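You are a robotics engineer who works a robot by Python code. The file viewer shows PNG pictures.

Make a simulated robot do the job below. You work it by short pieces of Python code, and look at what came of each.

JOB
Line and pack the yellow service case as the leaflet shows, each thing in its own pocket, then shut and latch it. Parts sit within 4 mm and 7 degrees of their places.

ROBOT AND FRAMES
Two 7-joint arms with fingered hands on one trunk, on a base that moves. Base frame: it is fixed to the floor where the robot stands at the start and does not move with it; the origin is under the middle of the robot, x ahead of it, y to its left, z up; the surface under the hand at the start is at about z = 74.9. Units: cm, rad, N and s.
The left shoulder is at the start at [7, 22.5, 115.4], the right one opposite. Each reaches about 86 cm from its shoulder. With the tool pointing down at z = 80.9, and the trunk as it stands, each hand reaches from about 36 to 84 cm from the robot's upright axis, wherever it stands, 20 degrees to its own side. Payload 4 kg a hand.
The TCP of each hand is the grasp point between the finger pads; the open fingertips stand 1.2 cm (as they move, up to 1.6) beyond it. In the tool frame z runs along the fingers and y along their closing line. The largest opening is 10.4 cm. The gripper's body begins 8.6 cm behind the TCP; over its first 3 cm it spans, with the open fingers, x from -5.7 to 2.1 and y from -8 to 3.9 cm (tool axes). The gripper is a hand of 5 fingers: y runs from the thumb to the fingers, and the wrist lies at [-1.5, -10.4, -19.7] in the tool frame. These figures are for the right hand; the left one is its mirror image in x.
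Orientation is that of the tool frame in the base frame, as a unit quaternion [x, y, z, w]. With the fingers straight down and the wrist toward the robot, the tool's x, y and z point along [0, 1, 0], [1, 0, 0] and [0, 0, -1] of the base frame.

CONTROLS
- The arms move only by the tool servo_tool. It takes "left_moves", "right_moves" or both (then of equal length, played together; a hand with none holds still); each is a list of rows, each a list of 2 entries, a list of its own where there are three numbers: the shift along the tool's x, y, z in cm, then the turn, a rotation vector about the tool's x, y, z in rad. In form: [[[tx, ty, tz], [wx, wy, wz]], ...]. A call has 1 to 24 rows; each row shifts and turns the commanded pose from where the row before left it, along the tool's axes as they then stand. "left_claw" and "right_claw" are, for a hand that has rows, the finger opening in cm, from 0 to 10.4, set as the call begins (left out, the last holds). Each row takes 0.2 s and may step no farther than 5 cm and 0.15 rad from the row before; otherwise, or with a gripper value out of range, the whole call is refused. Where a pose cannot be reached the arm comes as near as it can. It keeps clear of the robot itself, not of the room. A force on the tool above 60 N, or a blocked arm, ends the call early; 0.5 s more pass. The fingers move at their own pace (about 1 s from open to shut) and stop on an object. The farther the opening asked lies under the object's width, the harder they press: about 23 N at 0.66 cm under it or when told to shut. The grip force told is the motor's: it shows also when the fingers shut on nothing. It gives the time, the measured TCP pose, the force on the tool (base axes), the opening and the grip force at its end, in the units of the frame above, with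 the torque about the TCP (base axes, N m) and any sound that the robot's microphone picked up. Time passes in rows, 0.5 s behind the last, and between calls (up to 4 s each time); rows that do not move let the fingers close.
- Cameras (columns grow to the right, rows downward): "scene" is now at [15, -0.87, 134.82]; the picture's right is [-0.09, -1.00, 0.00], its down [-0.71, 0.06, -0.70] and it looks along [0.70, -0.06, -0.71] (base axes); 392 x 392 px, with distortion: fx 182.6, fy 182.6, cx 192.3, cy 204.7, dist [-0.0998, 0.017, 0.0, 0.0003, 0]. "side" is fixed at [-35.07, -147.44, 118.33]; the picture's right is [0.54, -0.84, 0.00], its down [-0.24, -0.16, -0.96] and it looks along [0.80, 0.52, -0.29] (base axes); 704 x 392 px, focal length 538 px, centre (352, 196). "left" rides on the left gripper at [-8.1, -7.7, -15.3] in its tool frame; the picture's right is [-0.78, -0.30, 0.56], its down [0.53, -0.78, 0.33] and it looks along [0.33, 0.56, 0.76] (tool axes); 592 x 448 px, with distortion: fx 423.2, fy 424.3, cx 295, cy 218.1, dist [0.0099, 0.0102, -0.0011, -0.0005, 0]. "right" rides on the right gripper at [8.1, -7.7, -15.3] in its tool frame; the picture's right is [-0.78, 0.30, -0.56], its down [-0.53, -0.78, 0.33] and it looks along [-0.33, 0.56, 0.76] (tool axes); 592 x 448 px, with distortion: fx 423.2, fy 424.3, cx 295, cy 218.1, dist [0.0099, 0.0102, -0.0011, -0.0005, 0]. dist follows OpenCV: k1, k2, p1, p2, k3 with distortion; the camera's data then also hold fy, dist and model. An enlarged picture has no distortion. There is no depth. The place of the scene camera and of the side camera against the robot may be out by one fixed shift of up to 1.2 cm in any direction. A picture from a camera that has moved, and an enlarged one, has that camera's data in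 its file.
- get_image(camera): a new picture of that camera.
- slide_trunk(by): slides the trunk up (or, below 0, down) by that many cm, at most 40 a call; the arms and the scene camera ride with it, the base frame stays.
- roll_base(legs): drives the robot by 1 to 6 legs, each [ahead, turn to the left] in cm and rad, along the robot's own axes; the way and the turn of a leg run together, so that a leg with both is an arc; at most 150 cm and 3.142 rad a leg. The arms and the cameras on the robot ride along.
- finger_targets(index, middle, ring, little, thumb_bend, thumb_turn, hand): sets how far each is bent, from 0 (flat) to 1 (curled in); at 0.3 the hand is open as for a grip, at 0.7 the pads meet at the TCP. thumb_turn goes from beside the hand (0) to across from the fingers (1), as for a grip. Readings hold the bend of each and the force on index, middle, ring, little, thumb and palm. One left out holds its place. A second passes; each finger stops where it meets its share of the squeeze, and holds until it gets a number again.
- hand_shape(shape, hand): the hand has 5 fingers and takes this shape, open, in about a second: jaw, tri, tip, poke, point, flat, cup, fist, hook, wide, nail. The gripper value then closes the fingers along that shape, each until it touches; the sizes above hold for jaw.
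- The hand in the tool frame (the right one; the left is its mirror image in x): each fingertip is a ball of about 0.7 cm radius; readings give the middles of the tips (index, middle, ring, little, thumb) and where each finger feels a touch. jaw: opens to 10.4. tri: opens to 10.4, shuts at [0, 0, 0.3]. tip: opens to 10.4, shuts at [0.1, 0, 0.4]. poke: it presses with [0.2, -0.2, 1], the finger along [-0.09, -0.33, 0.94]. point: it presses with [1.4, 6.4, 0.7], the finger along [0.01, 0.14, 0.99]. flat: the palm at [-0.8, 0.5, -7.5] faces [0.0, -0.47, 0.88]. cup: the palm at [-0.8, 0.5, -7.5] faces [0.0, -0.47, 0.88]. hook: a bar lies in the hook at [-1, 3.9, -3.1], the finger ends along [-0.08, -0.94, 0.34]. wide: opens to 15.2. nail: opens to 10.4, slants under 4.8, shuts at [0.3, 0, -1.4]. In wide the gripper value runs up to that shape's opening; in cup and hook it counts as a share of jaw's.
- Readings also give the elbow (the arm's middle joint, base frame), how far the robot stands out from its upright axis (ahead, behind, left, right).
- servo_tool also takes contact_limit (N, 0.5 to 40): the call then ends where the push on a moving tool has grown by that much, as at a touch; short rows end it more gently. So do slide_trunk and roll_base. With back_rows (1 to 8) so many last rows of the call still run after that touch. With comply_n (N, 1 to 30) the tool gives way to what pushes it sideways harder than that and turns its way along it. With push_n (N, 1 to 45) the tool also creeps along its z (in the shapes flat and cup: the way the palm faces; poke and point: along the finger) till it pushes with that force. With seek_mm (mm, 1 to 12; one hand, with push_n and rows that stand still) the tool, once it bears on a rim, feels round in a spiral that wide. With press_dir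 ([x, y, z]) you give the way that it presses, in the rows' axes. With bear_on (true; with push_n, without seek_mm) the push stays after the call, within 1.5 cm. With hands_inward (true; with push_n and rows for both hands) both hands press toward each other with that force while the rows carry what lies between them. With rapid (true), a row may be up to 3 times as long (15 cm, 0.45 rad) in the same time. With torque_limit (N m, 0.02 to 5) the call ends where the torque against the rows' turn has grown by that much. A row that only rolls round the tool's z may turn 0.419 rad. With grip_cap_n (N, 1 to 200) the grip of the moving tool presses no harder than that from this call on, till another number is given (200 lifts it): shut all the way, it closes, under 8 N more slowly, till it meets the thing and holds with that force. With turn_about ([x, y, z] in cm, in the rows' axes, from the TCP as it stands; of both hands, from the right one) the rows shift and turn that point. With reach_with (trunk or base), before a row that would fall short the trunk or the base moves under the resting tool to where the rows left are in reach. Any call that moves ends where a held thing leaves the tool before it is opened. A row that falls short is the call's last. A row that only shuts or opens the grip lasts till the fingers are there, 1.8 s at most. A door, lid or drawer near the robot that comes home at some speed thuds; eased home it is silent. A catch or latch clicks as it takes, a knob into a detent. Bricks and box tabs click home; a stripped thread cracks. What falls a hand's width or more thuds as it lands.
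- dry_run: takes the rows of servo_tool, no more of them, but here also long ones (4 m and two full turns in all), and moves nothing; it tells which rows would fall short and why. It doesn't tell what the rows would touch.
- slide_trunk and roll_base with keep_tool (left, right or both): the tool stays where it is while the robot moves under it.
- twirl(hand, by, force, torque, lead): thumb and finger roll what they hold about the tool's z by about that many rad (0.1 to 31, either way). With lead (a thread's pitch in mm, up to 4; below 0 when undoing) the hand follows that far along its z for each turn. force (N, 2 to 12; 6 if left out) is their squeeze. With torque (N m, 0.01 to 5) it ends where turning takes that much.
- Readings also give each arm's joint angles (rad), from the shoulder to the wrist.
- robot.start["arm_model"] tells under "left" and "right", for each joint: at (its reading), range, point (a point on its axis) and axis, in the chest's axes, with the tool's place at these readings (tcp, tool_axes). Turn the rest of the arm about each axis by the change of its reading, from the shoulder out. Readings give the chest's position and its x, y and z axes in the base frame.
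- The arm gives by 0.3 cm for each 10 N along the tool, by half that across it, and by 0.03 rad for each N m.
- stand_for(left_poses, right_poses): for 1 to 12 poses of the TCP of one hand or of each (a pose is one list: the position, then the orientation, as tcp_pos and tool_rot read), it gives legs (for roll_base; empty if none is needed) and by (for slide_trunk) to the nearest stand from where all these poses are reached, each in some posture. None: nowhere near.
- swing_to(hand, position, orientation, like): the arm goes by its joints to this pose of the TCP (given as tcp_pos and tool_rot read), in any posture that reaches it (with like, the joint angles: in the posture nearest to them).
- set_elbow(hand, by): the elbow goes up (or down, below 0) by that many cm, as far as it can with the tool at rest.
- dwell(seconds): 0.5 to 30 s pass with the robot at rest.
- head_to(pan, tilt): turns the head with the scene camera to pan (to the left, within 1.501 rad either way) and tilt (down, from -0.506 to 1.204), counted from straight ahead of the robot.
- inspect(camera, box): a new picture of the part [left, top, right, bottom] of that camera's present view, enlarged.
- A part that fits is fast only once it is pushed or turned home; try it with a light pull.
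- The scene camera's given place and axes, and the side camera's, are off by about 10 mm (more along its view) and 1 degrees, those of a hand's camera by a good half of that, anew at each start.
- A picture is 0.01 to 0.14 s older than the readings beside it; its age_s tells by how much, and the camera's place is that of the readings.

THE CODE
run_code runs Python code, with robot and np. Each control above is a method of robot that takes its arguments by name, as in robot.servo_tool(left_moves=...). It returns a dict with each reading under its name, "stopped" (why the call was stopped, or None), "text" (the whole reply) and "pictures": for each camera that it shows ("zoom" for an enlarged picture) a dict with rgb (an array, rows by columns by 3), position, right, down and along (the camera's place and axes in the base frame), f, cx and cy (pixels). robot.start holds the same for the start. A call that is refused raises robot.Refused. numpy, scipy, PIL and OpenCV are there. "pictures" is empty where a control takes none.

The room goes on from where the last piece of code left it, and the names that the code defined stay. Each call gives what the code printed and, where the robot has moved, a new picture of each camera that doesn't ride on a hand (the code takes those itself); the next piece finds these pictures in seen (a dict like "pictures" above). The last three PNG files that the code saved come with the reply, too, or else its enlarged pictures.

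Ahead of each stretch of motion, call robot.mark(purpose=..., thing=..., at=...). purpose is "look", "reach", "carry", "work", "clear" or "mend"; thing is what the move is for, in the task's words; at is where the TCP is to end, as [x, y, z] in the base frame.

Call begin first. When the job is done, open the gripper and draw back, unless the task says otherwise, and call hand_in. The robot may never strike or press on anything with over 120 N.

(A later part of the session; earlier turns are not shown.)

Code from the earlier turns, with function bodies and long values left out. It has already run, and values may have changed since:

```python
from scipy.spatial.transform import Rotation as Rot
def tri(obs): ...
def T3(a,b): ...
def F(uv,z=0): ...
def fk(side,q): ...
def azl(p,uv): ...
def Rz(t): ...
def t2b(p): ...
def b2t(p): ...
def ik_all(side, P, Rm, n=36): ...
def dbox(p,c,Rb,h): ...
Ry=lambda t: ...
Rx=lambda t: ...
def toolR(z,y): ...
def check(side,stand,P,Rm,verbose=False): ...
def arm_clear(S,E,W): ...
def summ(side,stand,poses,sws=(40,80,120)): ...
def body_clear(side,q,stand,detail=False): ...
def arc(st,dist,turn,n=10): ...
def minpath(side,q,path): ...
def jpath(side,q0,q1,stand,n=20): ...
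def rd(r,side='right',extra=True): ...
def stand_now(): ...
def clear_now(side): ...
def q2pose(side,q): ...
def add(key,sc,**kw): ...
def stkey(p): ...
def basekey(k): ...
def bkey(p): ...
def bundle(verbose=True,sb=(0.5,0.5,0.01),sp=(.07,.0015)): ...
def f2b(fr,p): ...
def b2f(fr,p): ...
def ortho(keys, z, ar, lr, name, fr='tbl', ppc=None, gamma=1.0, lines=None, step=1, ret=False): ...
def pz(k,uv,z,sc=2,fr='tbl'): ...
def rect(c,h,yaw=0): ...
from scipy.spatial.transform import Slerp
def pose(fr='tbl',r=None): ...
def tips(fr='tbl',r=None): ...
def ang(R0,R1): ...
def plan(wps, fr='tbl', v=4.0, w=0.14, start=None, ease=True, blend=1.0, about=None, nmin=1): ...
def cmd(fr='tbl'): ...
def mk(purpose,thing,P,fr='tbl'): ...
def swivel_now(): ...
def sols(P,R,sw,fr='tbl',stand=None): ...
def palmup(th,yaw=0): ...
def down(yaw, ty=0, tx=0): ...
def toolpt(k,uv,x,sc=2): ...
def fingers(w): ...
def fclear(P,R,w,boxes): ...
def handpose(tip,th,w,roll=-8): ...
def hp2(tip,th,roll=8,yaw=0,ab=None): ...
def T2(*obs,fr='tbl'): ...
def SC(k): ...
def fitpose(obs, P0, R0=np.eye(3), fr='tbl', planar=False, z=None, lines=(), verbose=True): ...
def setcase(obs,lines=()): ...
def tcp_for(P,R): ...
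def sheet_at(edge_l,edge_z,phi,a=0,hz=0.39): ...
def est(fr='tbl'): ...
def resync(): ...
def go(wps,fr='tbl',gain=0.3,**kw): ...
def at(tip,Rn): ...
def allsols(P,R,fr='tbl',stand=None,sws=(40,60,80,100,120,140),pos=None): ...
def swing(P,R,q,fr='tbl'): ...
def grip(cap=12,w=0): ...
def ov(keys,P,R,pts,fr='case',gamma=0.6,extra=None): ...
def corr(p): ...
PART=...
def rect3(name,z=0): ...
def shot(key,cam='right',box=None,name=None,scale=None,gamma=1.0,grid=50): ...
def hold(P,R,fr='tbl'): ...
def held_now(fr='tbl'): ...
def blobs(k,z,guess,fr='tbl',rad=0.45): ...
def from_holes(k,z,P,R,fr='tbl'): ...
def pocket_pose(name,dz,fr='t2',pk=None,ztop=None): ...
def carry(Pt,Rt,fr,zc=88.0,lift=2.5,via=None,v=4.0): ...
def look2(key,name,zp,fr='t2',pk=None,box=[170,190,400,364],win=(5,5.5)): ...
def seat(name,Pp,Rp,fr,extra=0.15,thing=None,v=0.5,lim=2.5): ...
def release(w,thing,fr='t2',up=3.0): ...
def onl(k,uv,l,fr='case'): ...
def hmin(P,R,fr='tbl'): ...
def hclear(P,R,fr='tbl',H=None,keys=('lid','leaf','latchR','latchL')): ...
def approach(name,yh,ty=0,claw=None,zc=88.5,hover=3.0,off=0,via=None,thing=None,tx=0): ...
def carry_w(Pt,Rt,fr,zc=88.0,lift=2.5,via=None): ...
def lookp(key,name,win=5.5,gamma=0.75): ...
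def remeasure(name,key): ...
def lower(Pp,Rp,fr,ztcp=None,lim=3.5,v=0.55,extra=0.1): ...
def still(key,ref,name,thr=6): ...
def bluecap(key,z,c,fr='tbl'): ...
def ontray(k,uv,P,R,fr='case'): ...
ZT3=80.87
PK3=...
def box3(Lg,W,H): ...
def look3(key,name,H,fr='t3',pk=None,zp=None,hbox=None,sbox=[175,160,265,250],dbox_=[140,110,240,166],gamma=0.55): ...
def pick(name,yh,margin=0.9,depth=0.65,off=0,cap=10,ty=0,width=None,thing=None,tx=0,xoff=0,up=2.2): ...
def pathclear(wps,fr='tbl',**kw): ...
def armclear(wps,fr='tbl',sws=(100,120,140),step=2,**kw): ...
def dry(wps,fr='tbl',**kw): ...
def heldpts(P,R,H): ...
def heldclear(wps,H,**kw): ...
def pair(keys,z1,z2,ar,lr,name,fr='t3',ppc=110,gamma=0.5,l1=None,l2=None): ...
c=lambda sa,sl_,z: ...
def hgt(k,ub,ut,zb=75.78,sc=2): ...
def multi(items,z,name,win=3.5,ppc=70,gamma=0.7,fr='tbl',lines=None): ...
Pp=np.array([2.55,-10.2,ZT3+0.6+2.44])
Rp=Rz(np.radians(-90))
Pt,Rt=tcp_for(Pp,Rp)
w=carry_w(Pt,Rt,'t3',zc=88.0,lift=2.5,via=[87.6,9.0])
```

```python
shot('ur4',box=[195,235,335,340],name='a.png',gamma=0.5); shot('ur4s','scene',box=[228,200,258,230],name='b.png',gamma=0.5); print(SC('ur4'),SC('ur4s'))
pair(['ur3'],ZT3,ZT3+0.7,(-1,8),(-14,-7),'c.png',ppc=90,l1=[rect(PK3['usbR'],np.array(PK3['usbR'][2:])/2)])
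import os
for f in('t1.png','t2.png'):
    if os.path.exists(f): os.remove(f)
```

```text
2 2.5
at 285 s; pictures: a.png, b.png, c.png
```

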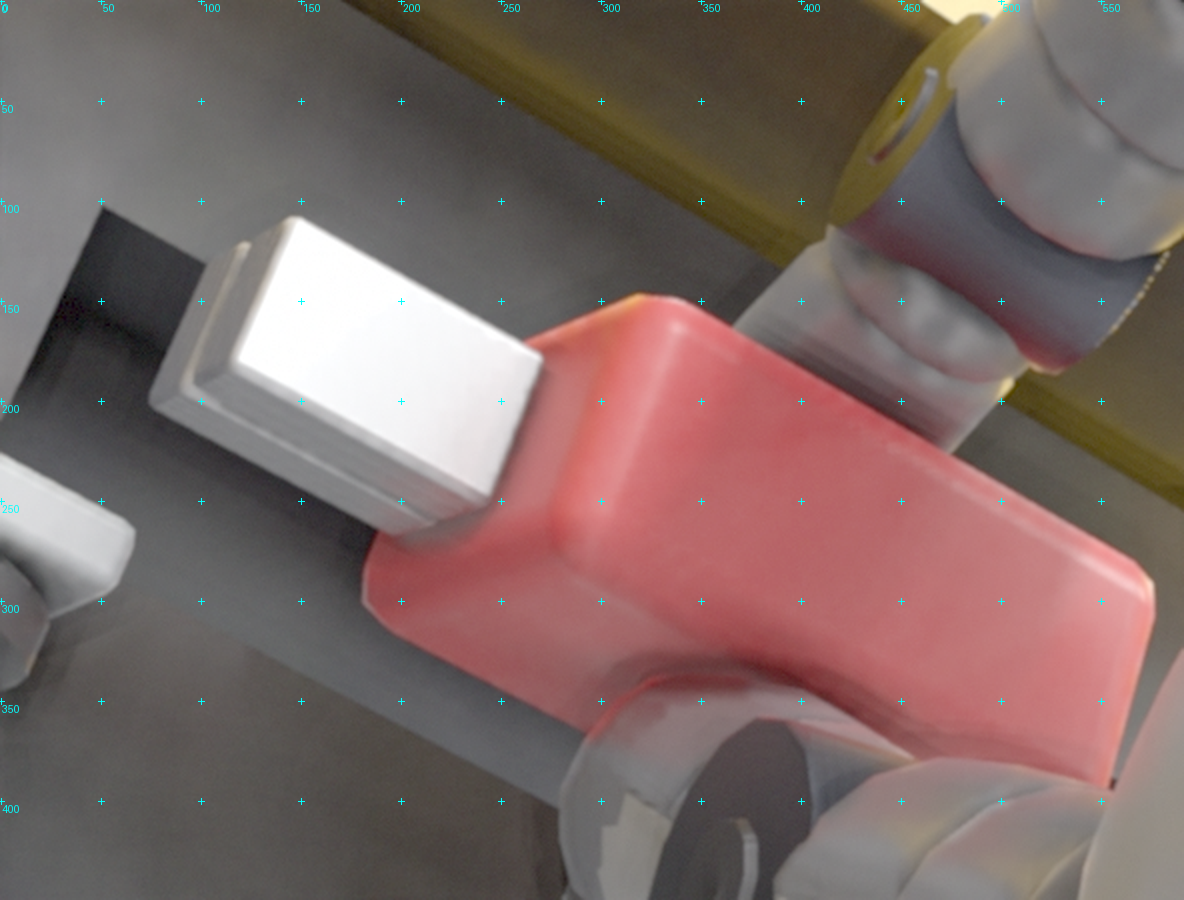

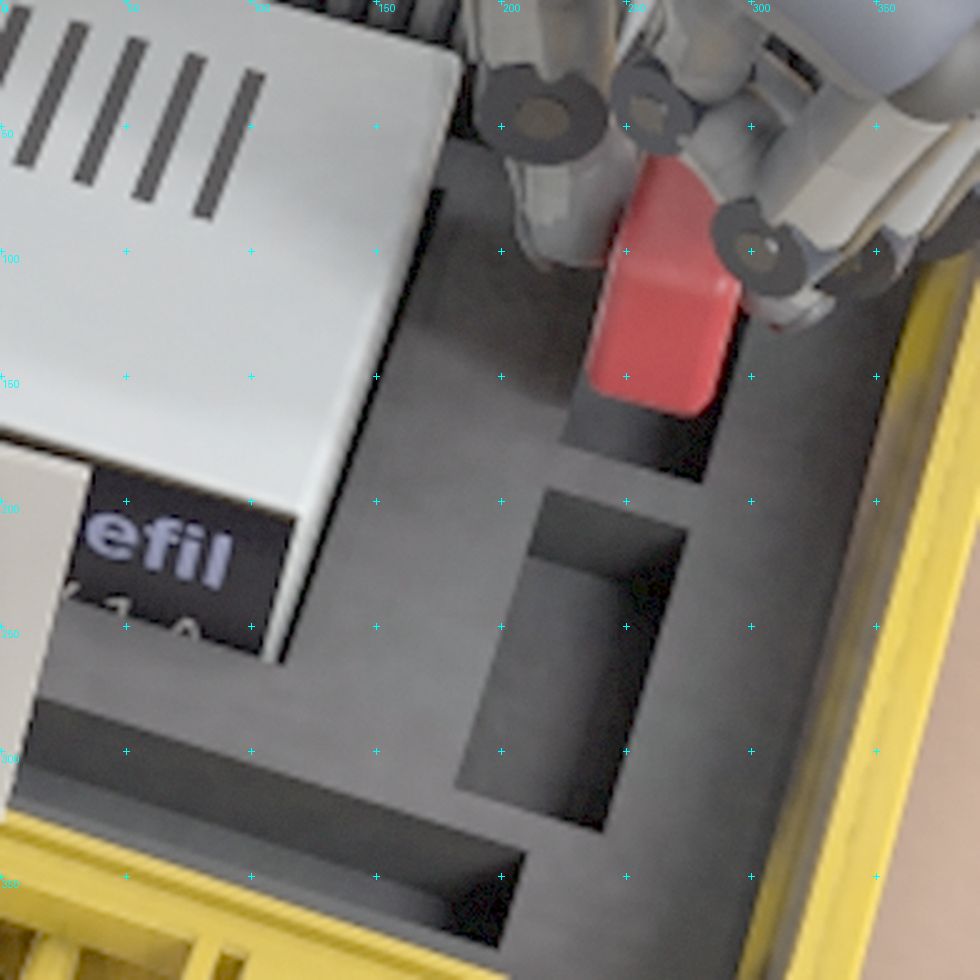

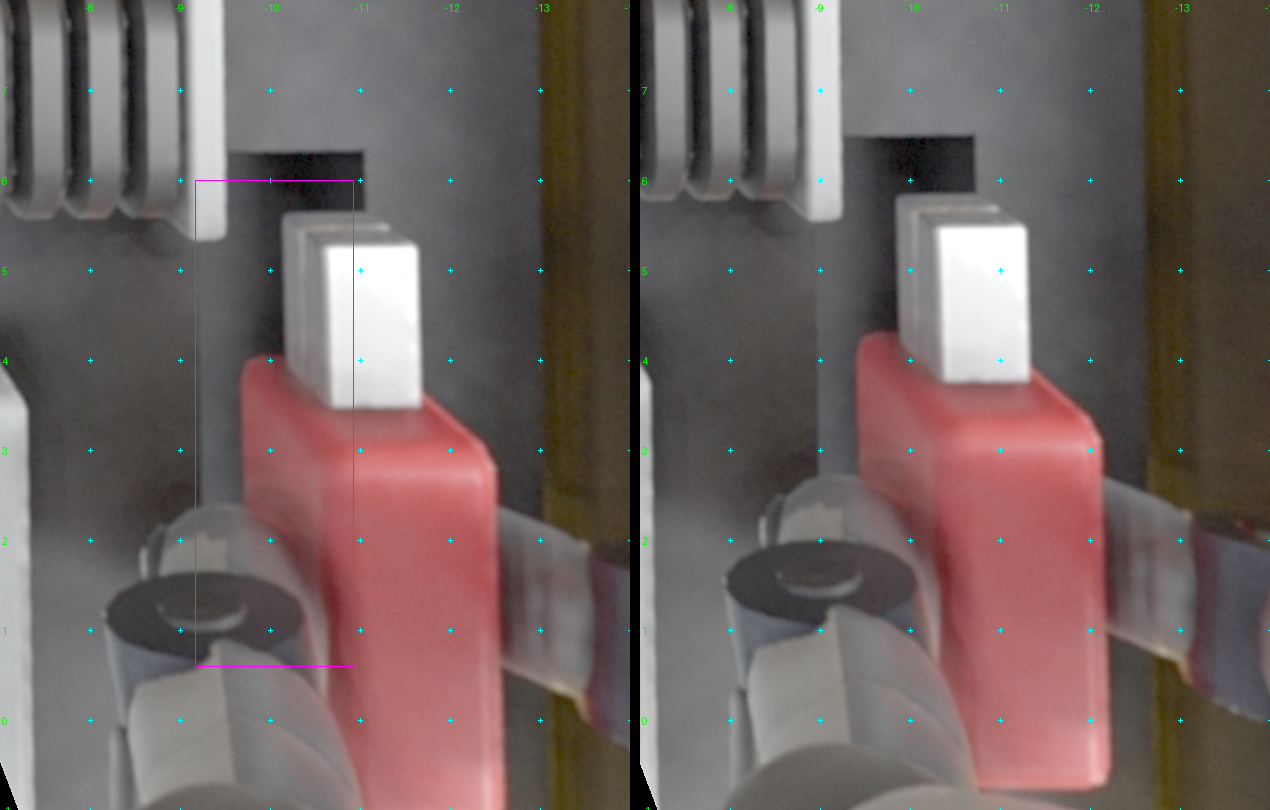

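```python
P,R=est('t3'); print(P)
r=go([([P[0]+0.08,P[1]-0.02,P[2]-0.4],R),([P[0]+0.08,P[1]-0.02,82.4],R)],fr='t3',v=0.5,contact_limit=2.5,blend=0.3)
shot('ur5',box=[130,150,430,400],name='a.png',gamma=0.5); shot('ur5s','scene',box=[228,200,258,230],name='b.png',gamma=0.5)
```

```text
[  2.62 -10.12  83.73]
t 285.8 stop None | tcp [90.28 -6.86 82.41] tbl [87.43 23.52 82.41] F [-0.3, -0.5, 0.4] T [-0.01, 0.0, -0.04] w 1.13 gf 9.8
   q [1.401, 1.395, -1.929, 1.456, 1.429, -1.672, 2.885] elb [ 75.29   9.5  117.41] chest [24.34, 10.67, 119.52] ff [8.9, 0.0, 0.0, 0.0, 9.0, 0.0] clear {'lid': (15.5, 5.9), 'table': (23.7, 6.3), 'case': (15.2, -2.2)}
   right_touch [[0.12, 0.68, 0.44], None, None, None, [-0.02, -0.89, 0.24]]
   rows 4 t3 [  2.79 -10.22  82.41] err [ 0.09 -0.08  0.01] rot err [-0.2   0.17  0.23]
at 286 s; pictures: scene, side, a.png, b.png
```

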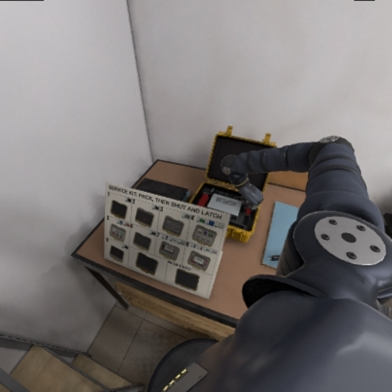

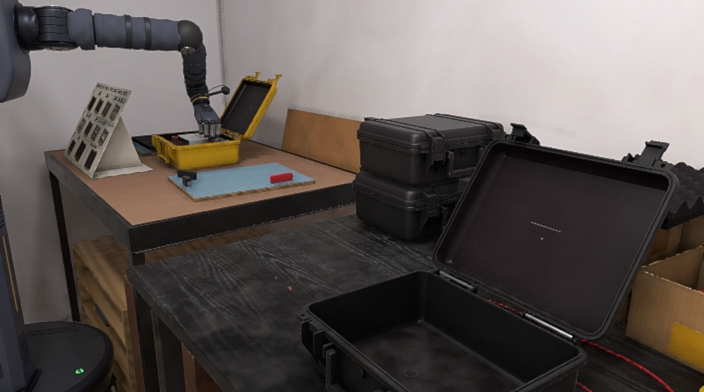

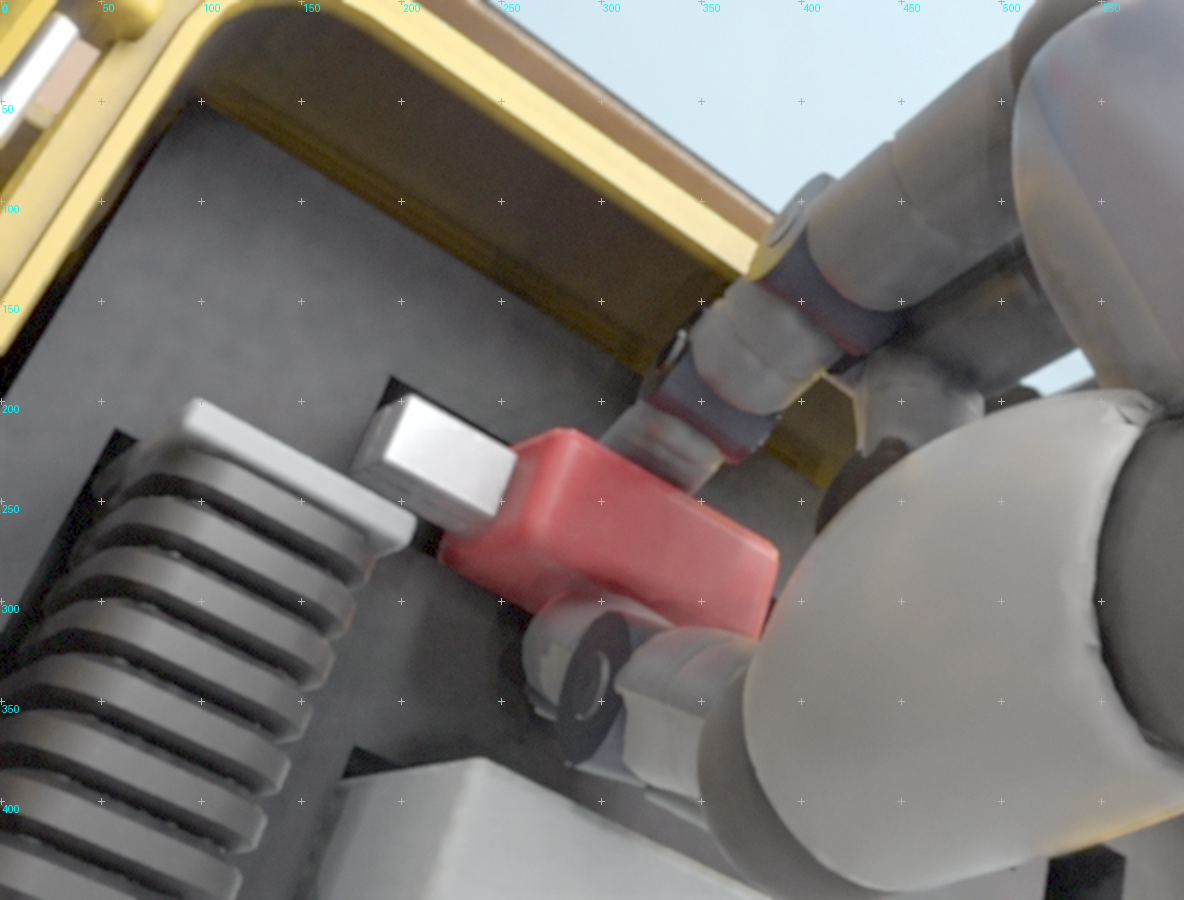

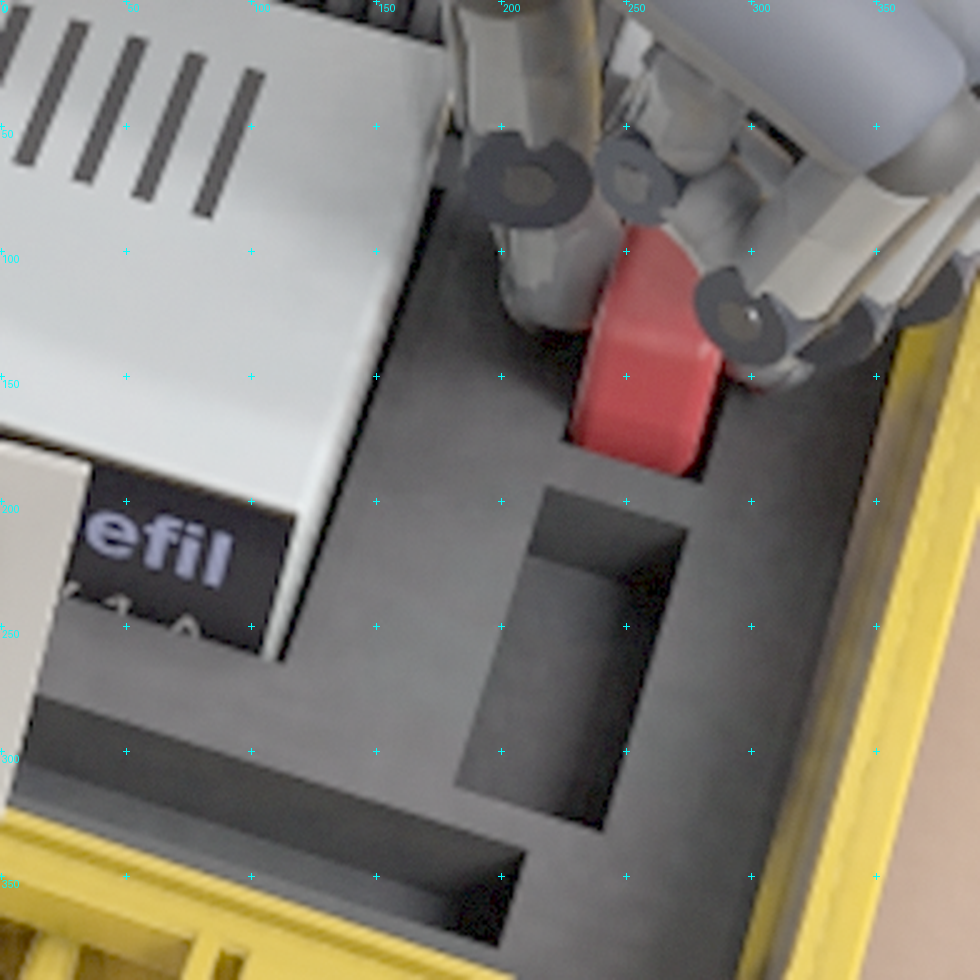

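```python
shot('ur6',box=[205,240,275,293],name='a.png',gamma=0.45)
pair(['ur6'],ZT3,ZT3+0.2,(4,7),(-12,-8.5),'c.png',ppc=160,l1=[rect(PK3['usbR'],np.array(PK3['usbR'][2:])/2)])
for f in('t1.png','t2.png'): os.remove(f)
```

```text
at 286 s; pictures: a.png, c.png
```

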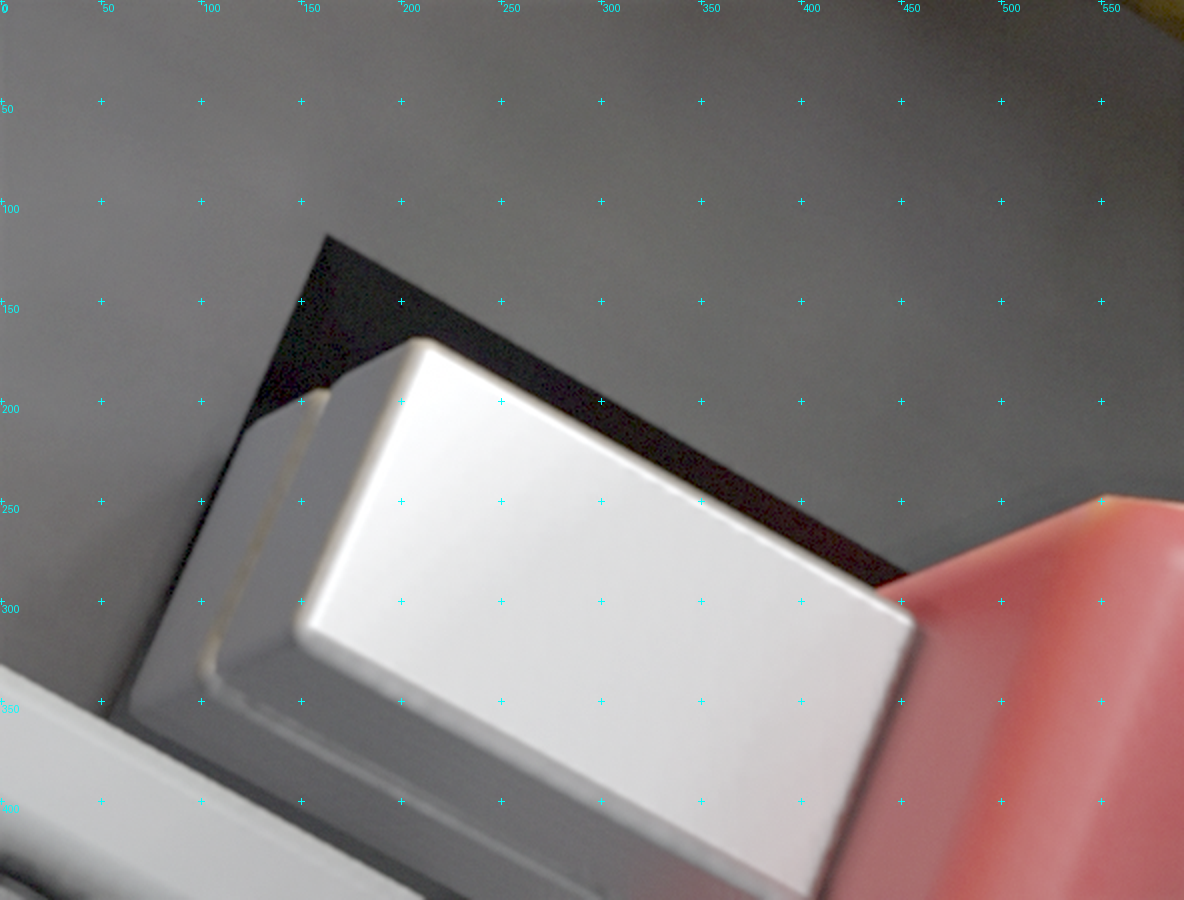

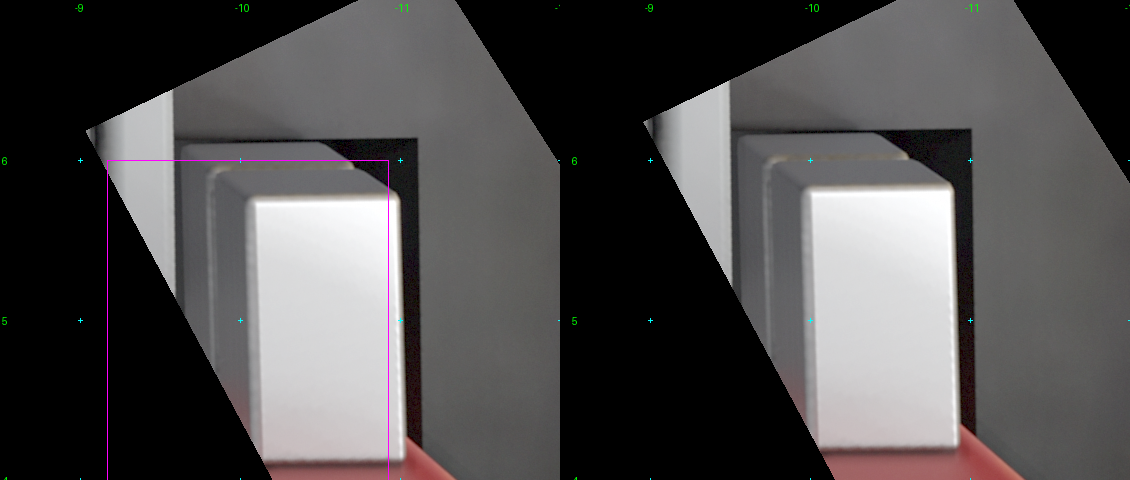

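```python
P,R=est('t3')
r=go([([P[0]-0.07,P[1]-0.02,82.22],R)],fr='t3',v=0.3,contact_limit=2.0)
r=release(1.9,'red USB stick','t3',up=3.2)
shot('ur7',box=[100,150,400,400],name='a.png',gamma=0.5); shot('ur7s','scene',box=[228,200,258,230],name='b.png',gamma=0.5)
```

```text
t 286.8 stop stopped in row 1 (right hand): the force on the tool changed by as much as was asked; the commanded pose now lies on the row's line, as far along as the tool got | tcp [90.11 -6.87 82.27] tbl [87.28 23.45 82.27] F [0.3, -0.2, 0.7] T [0.0, 0.02, -0.02] w 1.13 gf 10.0
   q [1.4, 1.396, -1.927, 1.459, 1.429, -1.67, 2.889] elb [ 75.24   9.6  117.62] chest [24.33, 10.66, 119.52] ff [10.2, 0.0, 0.0, 0.1, 9.2, 0.1] clear {'lid': (15.6, 6.0), 'table': (23.7, 6.3), 'case': (15.2, -2.2)}
   right_touch [[0.1, 0.73, 0.54], None, None, None, [0.08, -0.98, 0.17]]
   rows 1 t3 [  2.64 -10.29  82.27] err [-0.02 -0.11  0.05] rot err [-0.03  0.14  0.16]
t 289.8 stop None | tcp [90.47 -6.89 85.42] tbl [87.62 23.55 85.42] F [0.2, -0.1, 0.5] T [-0.05, -0.03, 0.02] w 2.14 gf 0.0
   rows 6 t3 [  2.98 -10.17  85.42] err [ 0.34  0.12 -0.05] rot err [ 0.25 -0.07 -0.58]
at 290 s; pictures: scene, side, a.png, b.png
```

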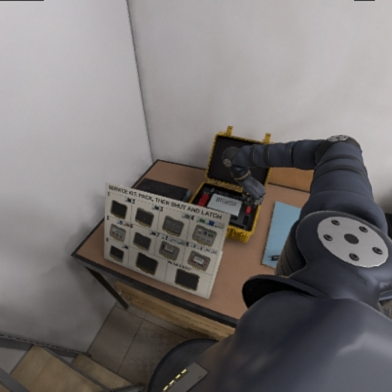

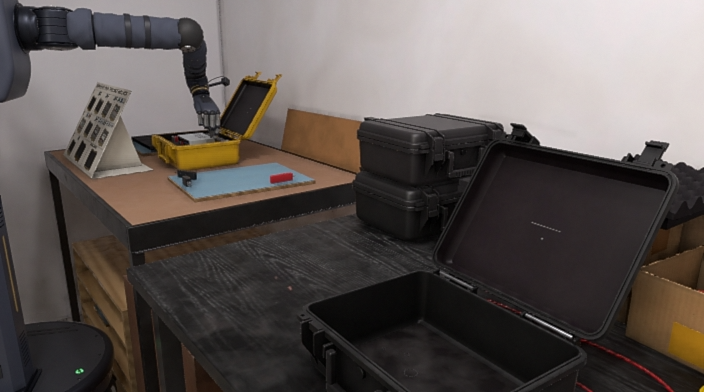

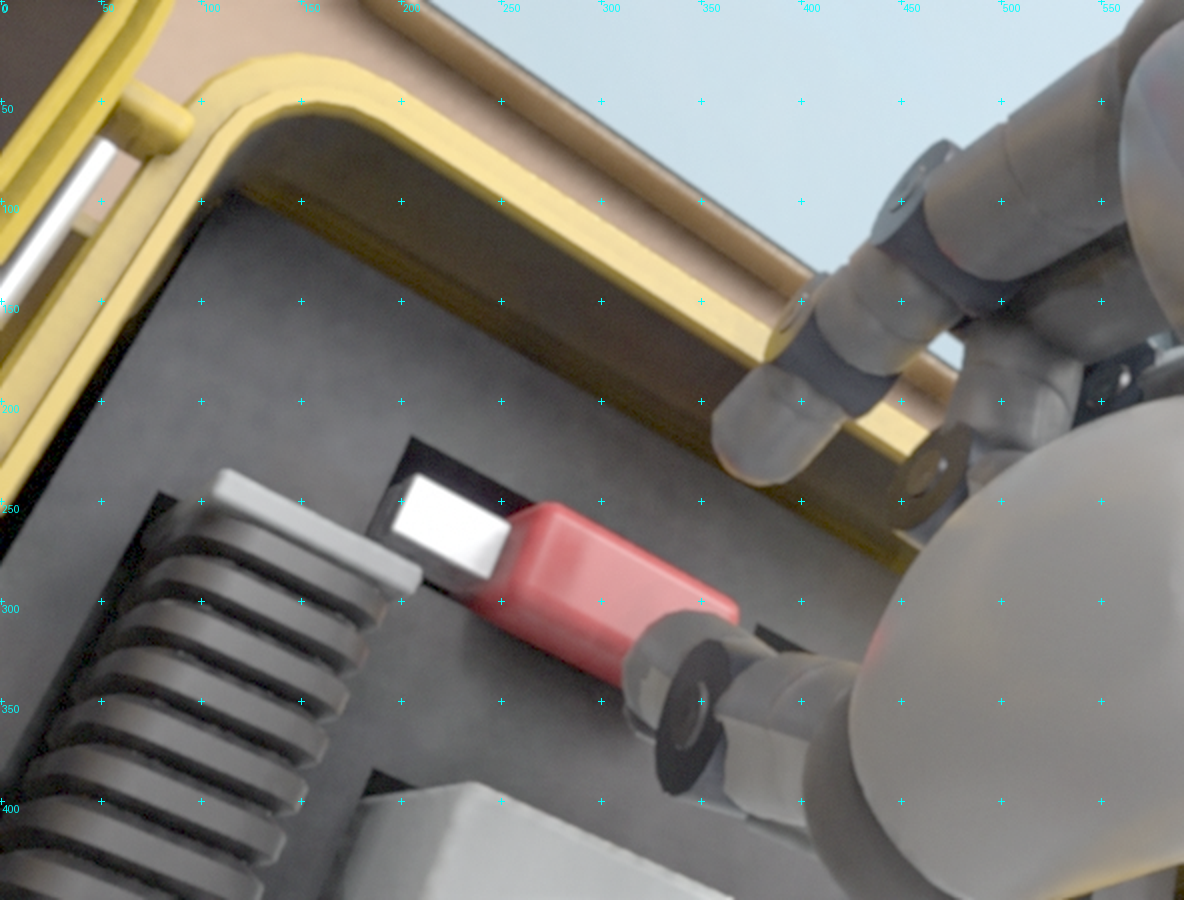

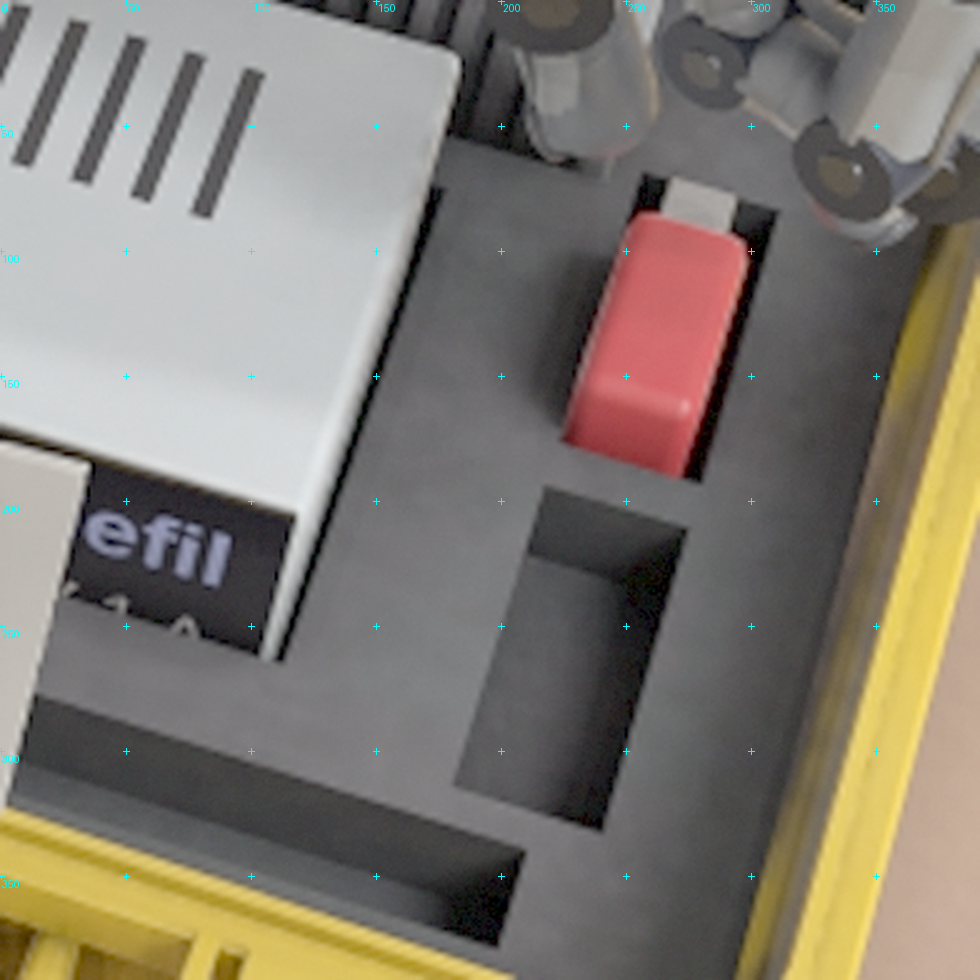

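```python
for ty in (-15,0,15):
    R=down(-3,ty); print(ty,np.round(R@[-1.5,-10.4,-19.7],1)); allsols([68.67,0.12,78],R,sws=(40,60,80,100,120,140,160))
P,R0=est(); R=down(-3.2); Pe=np.array([68.67,0.12,78.22+3.5]); sl=Slerp([0,1],Rot.from_matrix([R0,R]))
w=[([P[0]-0.5,P[1]-0.5,87.5],R0),([80,11,87.5],sl(0.55).as_matrix()),([Pe[0]+0.5,Pe[1]+0.5,Pe[2]+2.5],R),(Pe,R)]
rows,ps=plan(w,start=est()); print(robot.dry_run(right_moves=rows)['text']); print(pathclear(w))
```

```text
-15 [-10.2   4.2  19.4]
[68.67, 0.12, 78] d=29.3
     40 15.8 [-0.58 -0.34  1.23  2.32  0.15 -1.16  0.04]
     60 18.3 [-0.86 -0.2   0.99  2.32  0.12 -1.11  0.4 ]
     80 19.0 [-1.11 -0.01  0.81  2.32  0.07 -1.08  0.76]
0 [-10.5  -1.   19.7]
[68.67, 0.12, 78] d=31.3
     40 15.5 [-0.52 -0.34  1.45  2.25  0.56 -1.18 -0.11]
     60 18.4 [-0.83 -0.26  1.19  2.25  0.55 -1.    0.2 ]
     60 18.4 [-0.83 -0.26  1.19  2.25 -2.59  1.   -2.94]
     80 19.3 [-1.11 -0.12  0.97  2.25  0.47 -0.84  0.55]
     80 19.3 [-1.11 -0.12  0.97  2.25 -2.67  0.84 -2.59]
15 [-10.7  -6.   18.6]
[68.67, 0.12, 78] d=34.8
     40 14.7 [-0.49 -0.31  1.61  2.12  0.91 -1.23 -0.21]
     40 14.7 [-0.49 -0.31  1.61  2.12 -2.23  1.23  2.93]
     60 17.6 [-0.8  -0.28  1.33  2.12  0.98 -0.97 -0.  ]
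     80 18.3 [-1.08 -0.17  1.08  2.12  0.97 -0.71  0.23]
     80 18.3 [-1.08 -0.17  1.08  2.12 -2.17  0.71 -2.91]
every row is in reach
right fingertips at the last pose, as now bent (base frame): [[66.3, -23.2, 81.2], [64.0, -23.2, 86.4], [63.1, -24.6, 87.1], [62.6, -25.6, 87.8], [63.1, -21.9, 81.3]]
(14, {'lid': (7.5, 6), 'leaf': (11.3, 6), 'latchR': (12.1, 6), 'latchL': (14.4, 6)})
at 290 s; pictures: scene, side
```

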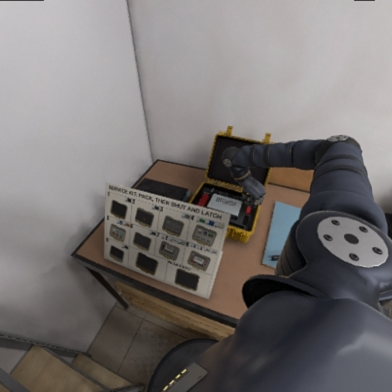

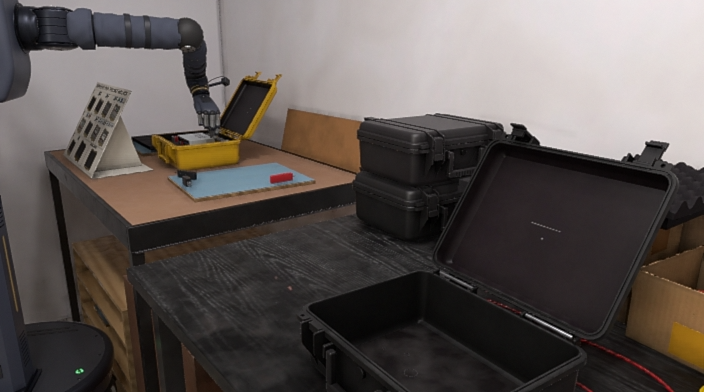

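```python
mk('reach','black USB stick',[68.67,0.12,78.3])
r=go(w,claw=2.9,v=[2.5,4,4,2]); print(swivel_now())
lookp('uk1','usbK',win=3.5); shot('uk1d','side',box=[160,150,230,195],name='c.png',gamma=0.7)
```

```text
t 293.4 stop None | tcp [ 64.74 -22.52  81.7 ] tbl [68.54  0.26 81.7 ] F [0.6, 0.1, 0.7] T [0.0, 0.01, 0.0] w 2.96 gf 0.1
   q [1.072, 2.416, -2.48, 2.337, -0.391, -0.754, 2.414] elb [ 55.24 -13.2  129.72] chest [24.39, 10.77, 119.61] ff [0.0, 0.0, 0.0, 0.1, 0.0, 0.0] clear {'table': (23.0, 5.6)}
   rows 15 tbl [68.54  0.26 81.7 ] err [-0.13  0.14 -0.02] rot err [ 0.16  0.02 -0.24]
(158.1005758515407, 28.793308526543044)
at 293 s; pictures: scene, side, a.png, b.png, c.png
```

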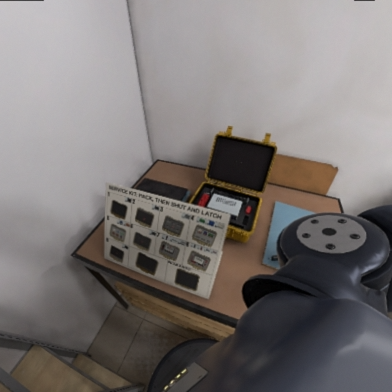

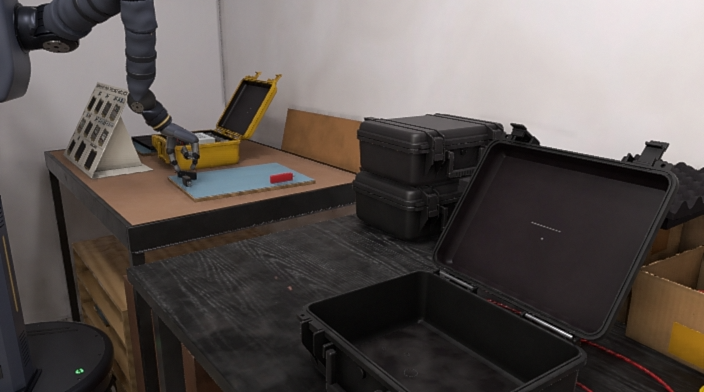

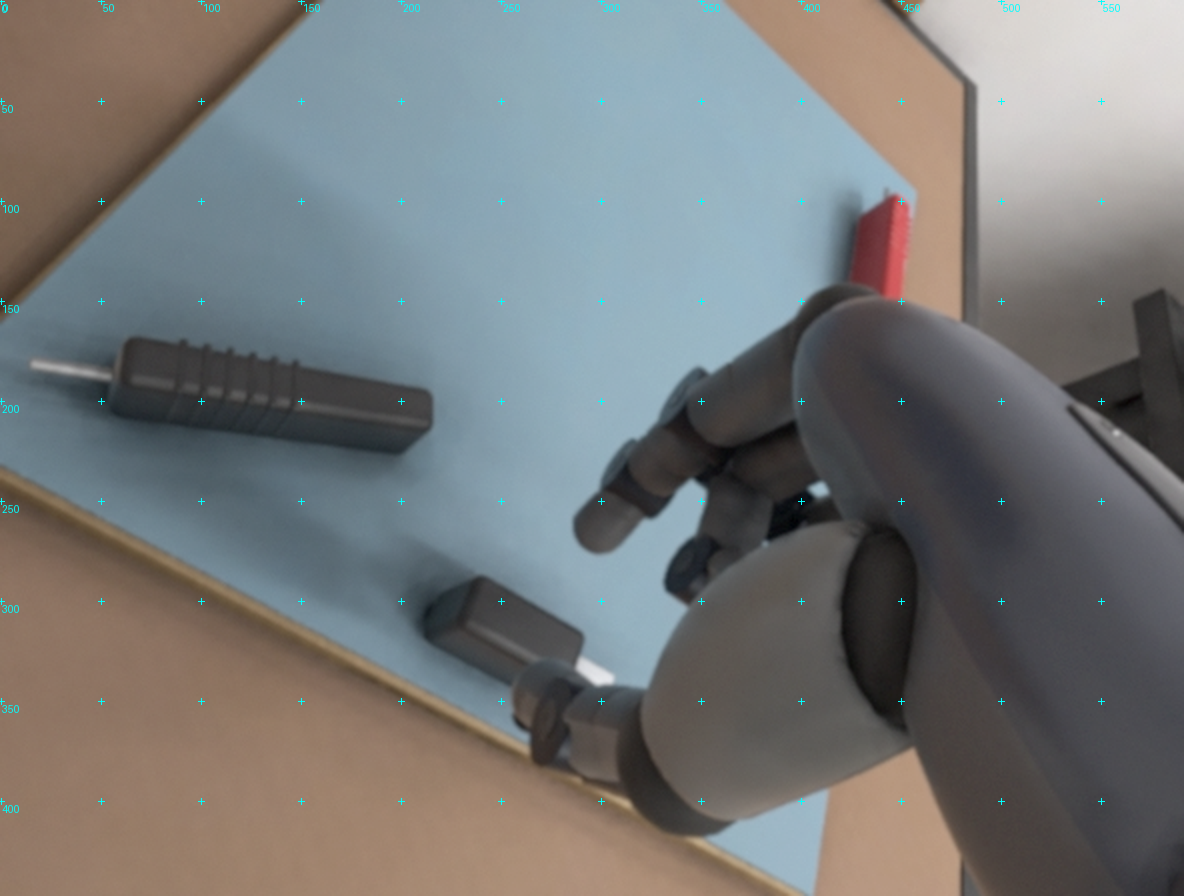

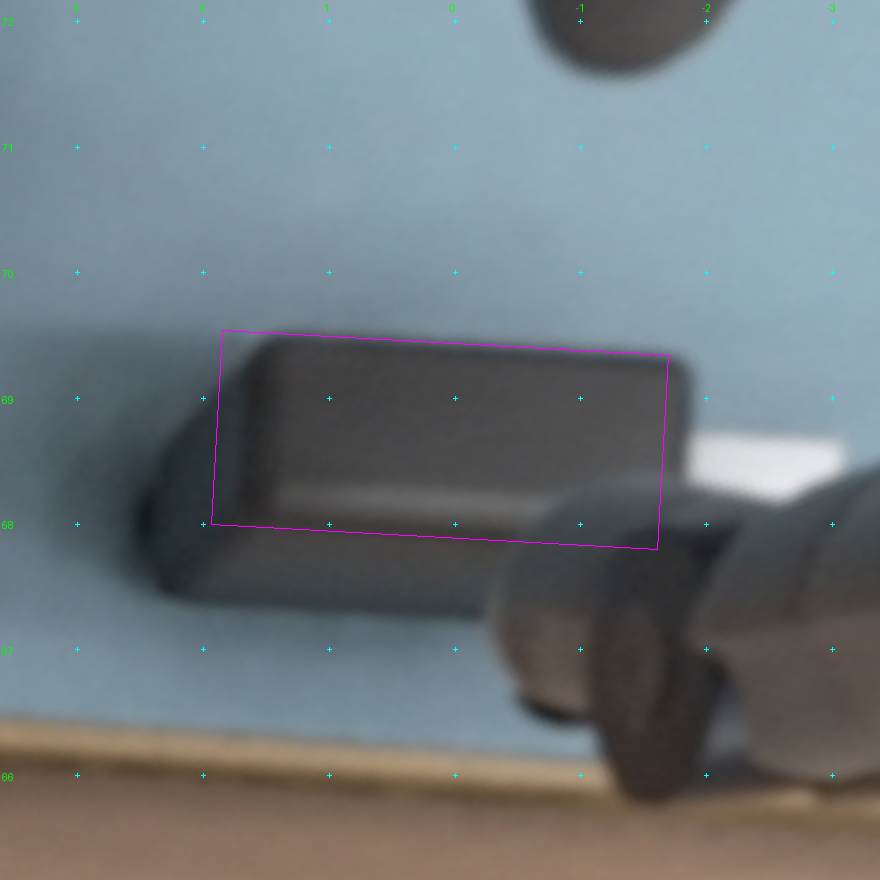

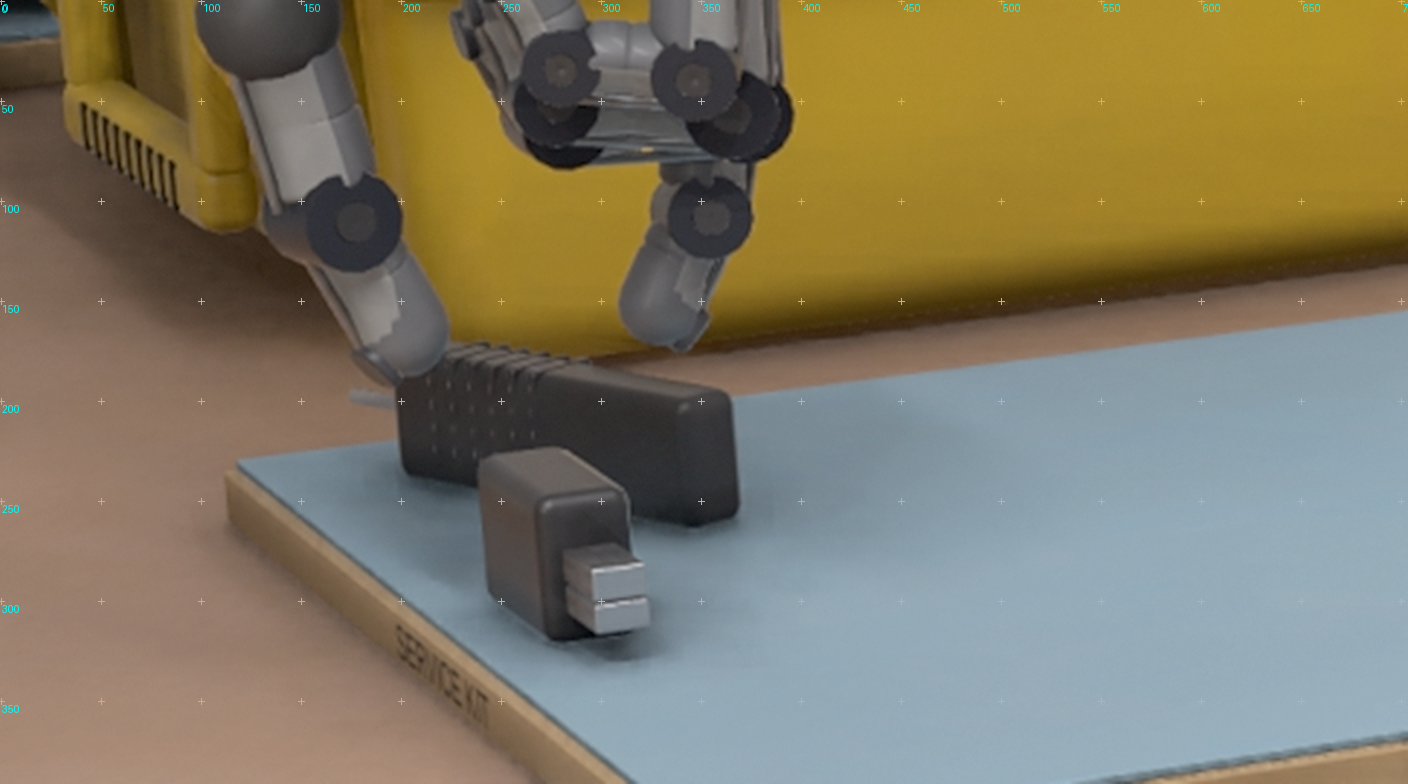

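```python
PART['usbK'].update(c=(68.68,-0.1),hd=-93.0,top=78.45)
R=down(-3); P=np.array([68.68,-0.25,78.25])
if dry([(P+[0,0,1.8],R),(P,R)],v=[1.5,0.7]):
    ok=pick('usbK',-3.0,margin=1.35,depth=0.53,off=0.15,cap=10,thing='black USB stick',up=1.8)
    shot('uk2',box=[150,180,400,400],name='a.png',gamma=0.7); shot('uk2d','side',box=[160,150,230,195],name='b.png',gamma=0.7)
```

```text
5 every row is in reach

t 295.3 stop None | tcp [ 64.71 -23.05  78.02] tbl [68.69 -0.25 78.02] F [0.0, -0.4, 0.8] T [0.0, -0.03, 0.0] w 2.96 gf 0.0
   rows 5 tbl [68.69 -0.25 78.02] err [ 0.02  0.   -0.23] rot err [ 0.09 -0.07 -0.44]
t 296.8 stop None | tcp [ 64.74 -23.03  78.04] tbl [68.71 -0.22 78.04] F [-0.5, -0.5, -0.5] T [0.02, 0.02, -0.03] w 1.0 gf 9.3
   q [0.918, 2.073, -2.56, 2.244, -0.548, -0.955, 2.827] elb [ 64.55  -8.02 127.14] chest [24.33, 10.75, 119.52] ff [9.6, 0.0, 0.1, 0.0, 9.7, 0.0] clear {'table': (19.3, 1.9)}
   right_touch [[0.17, 0.76, 0.42], None, None, None, [0.05, -0.9, 0.23]]
   tips [[0.19, 1.1, 0.38], [-0.87, -0.43, -5.12], [-2.55, -0.66, -6.04], [-3.66, -0.78, -6.6], [0.06, -1.47, 0.3]]
at 297 s; pictures: scene, side, a.png, b.png
```

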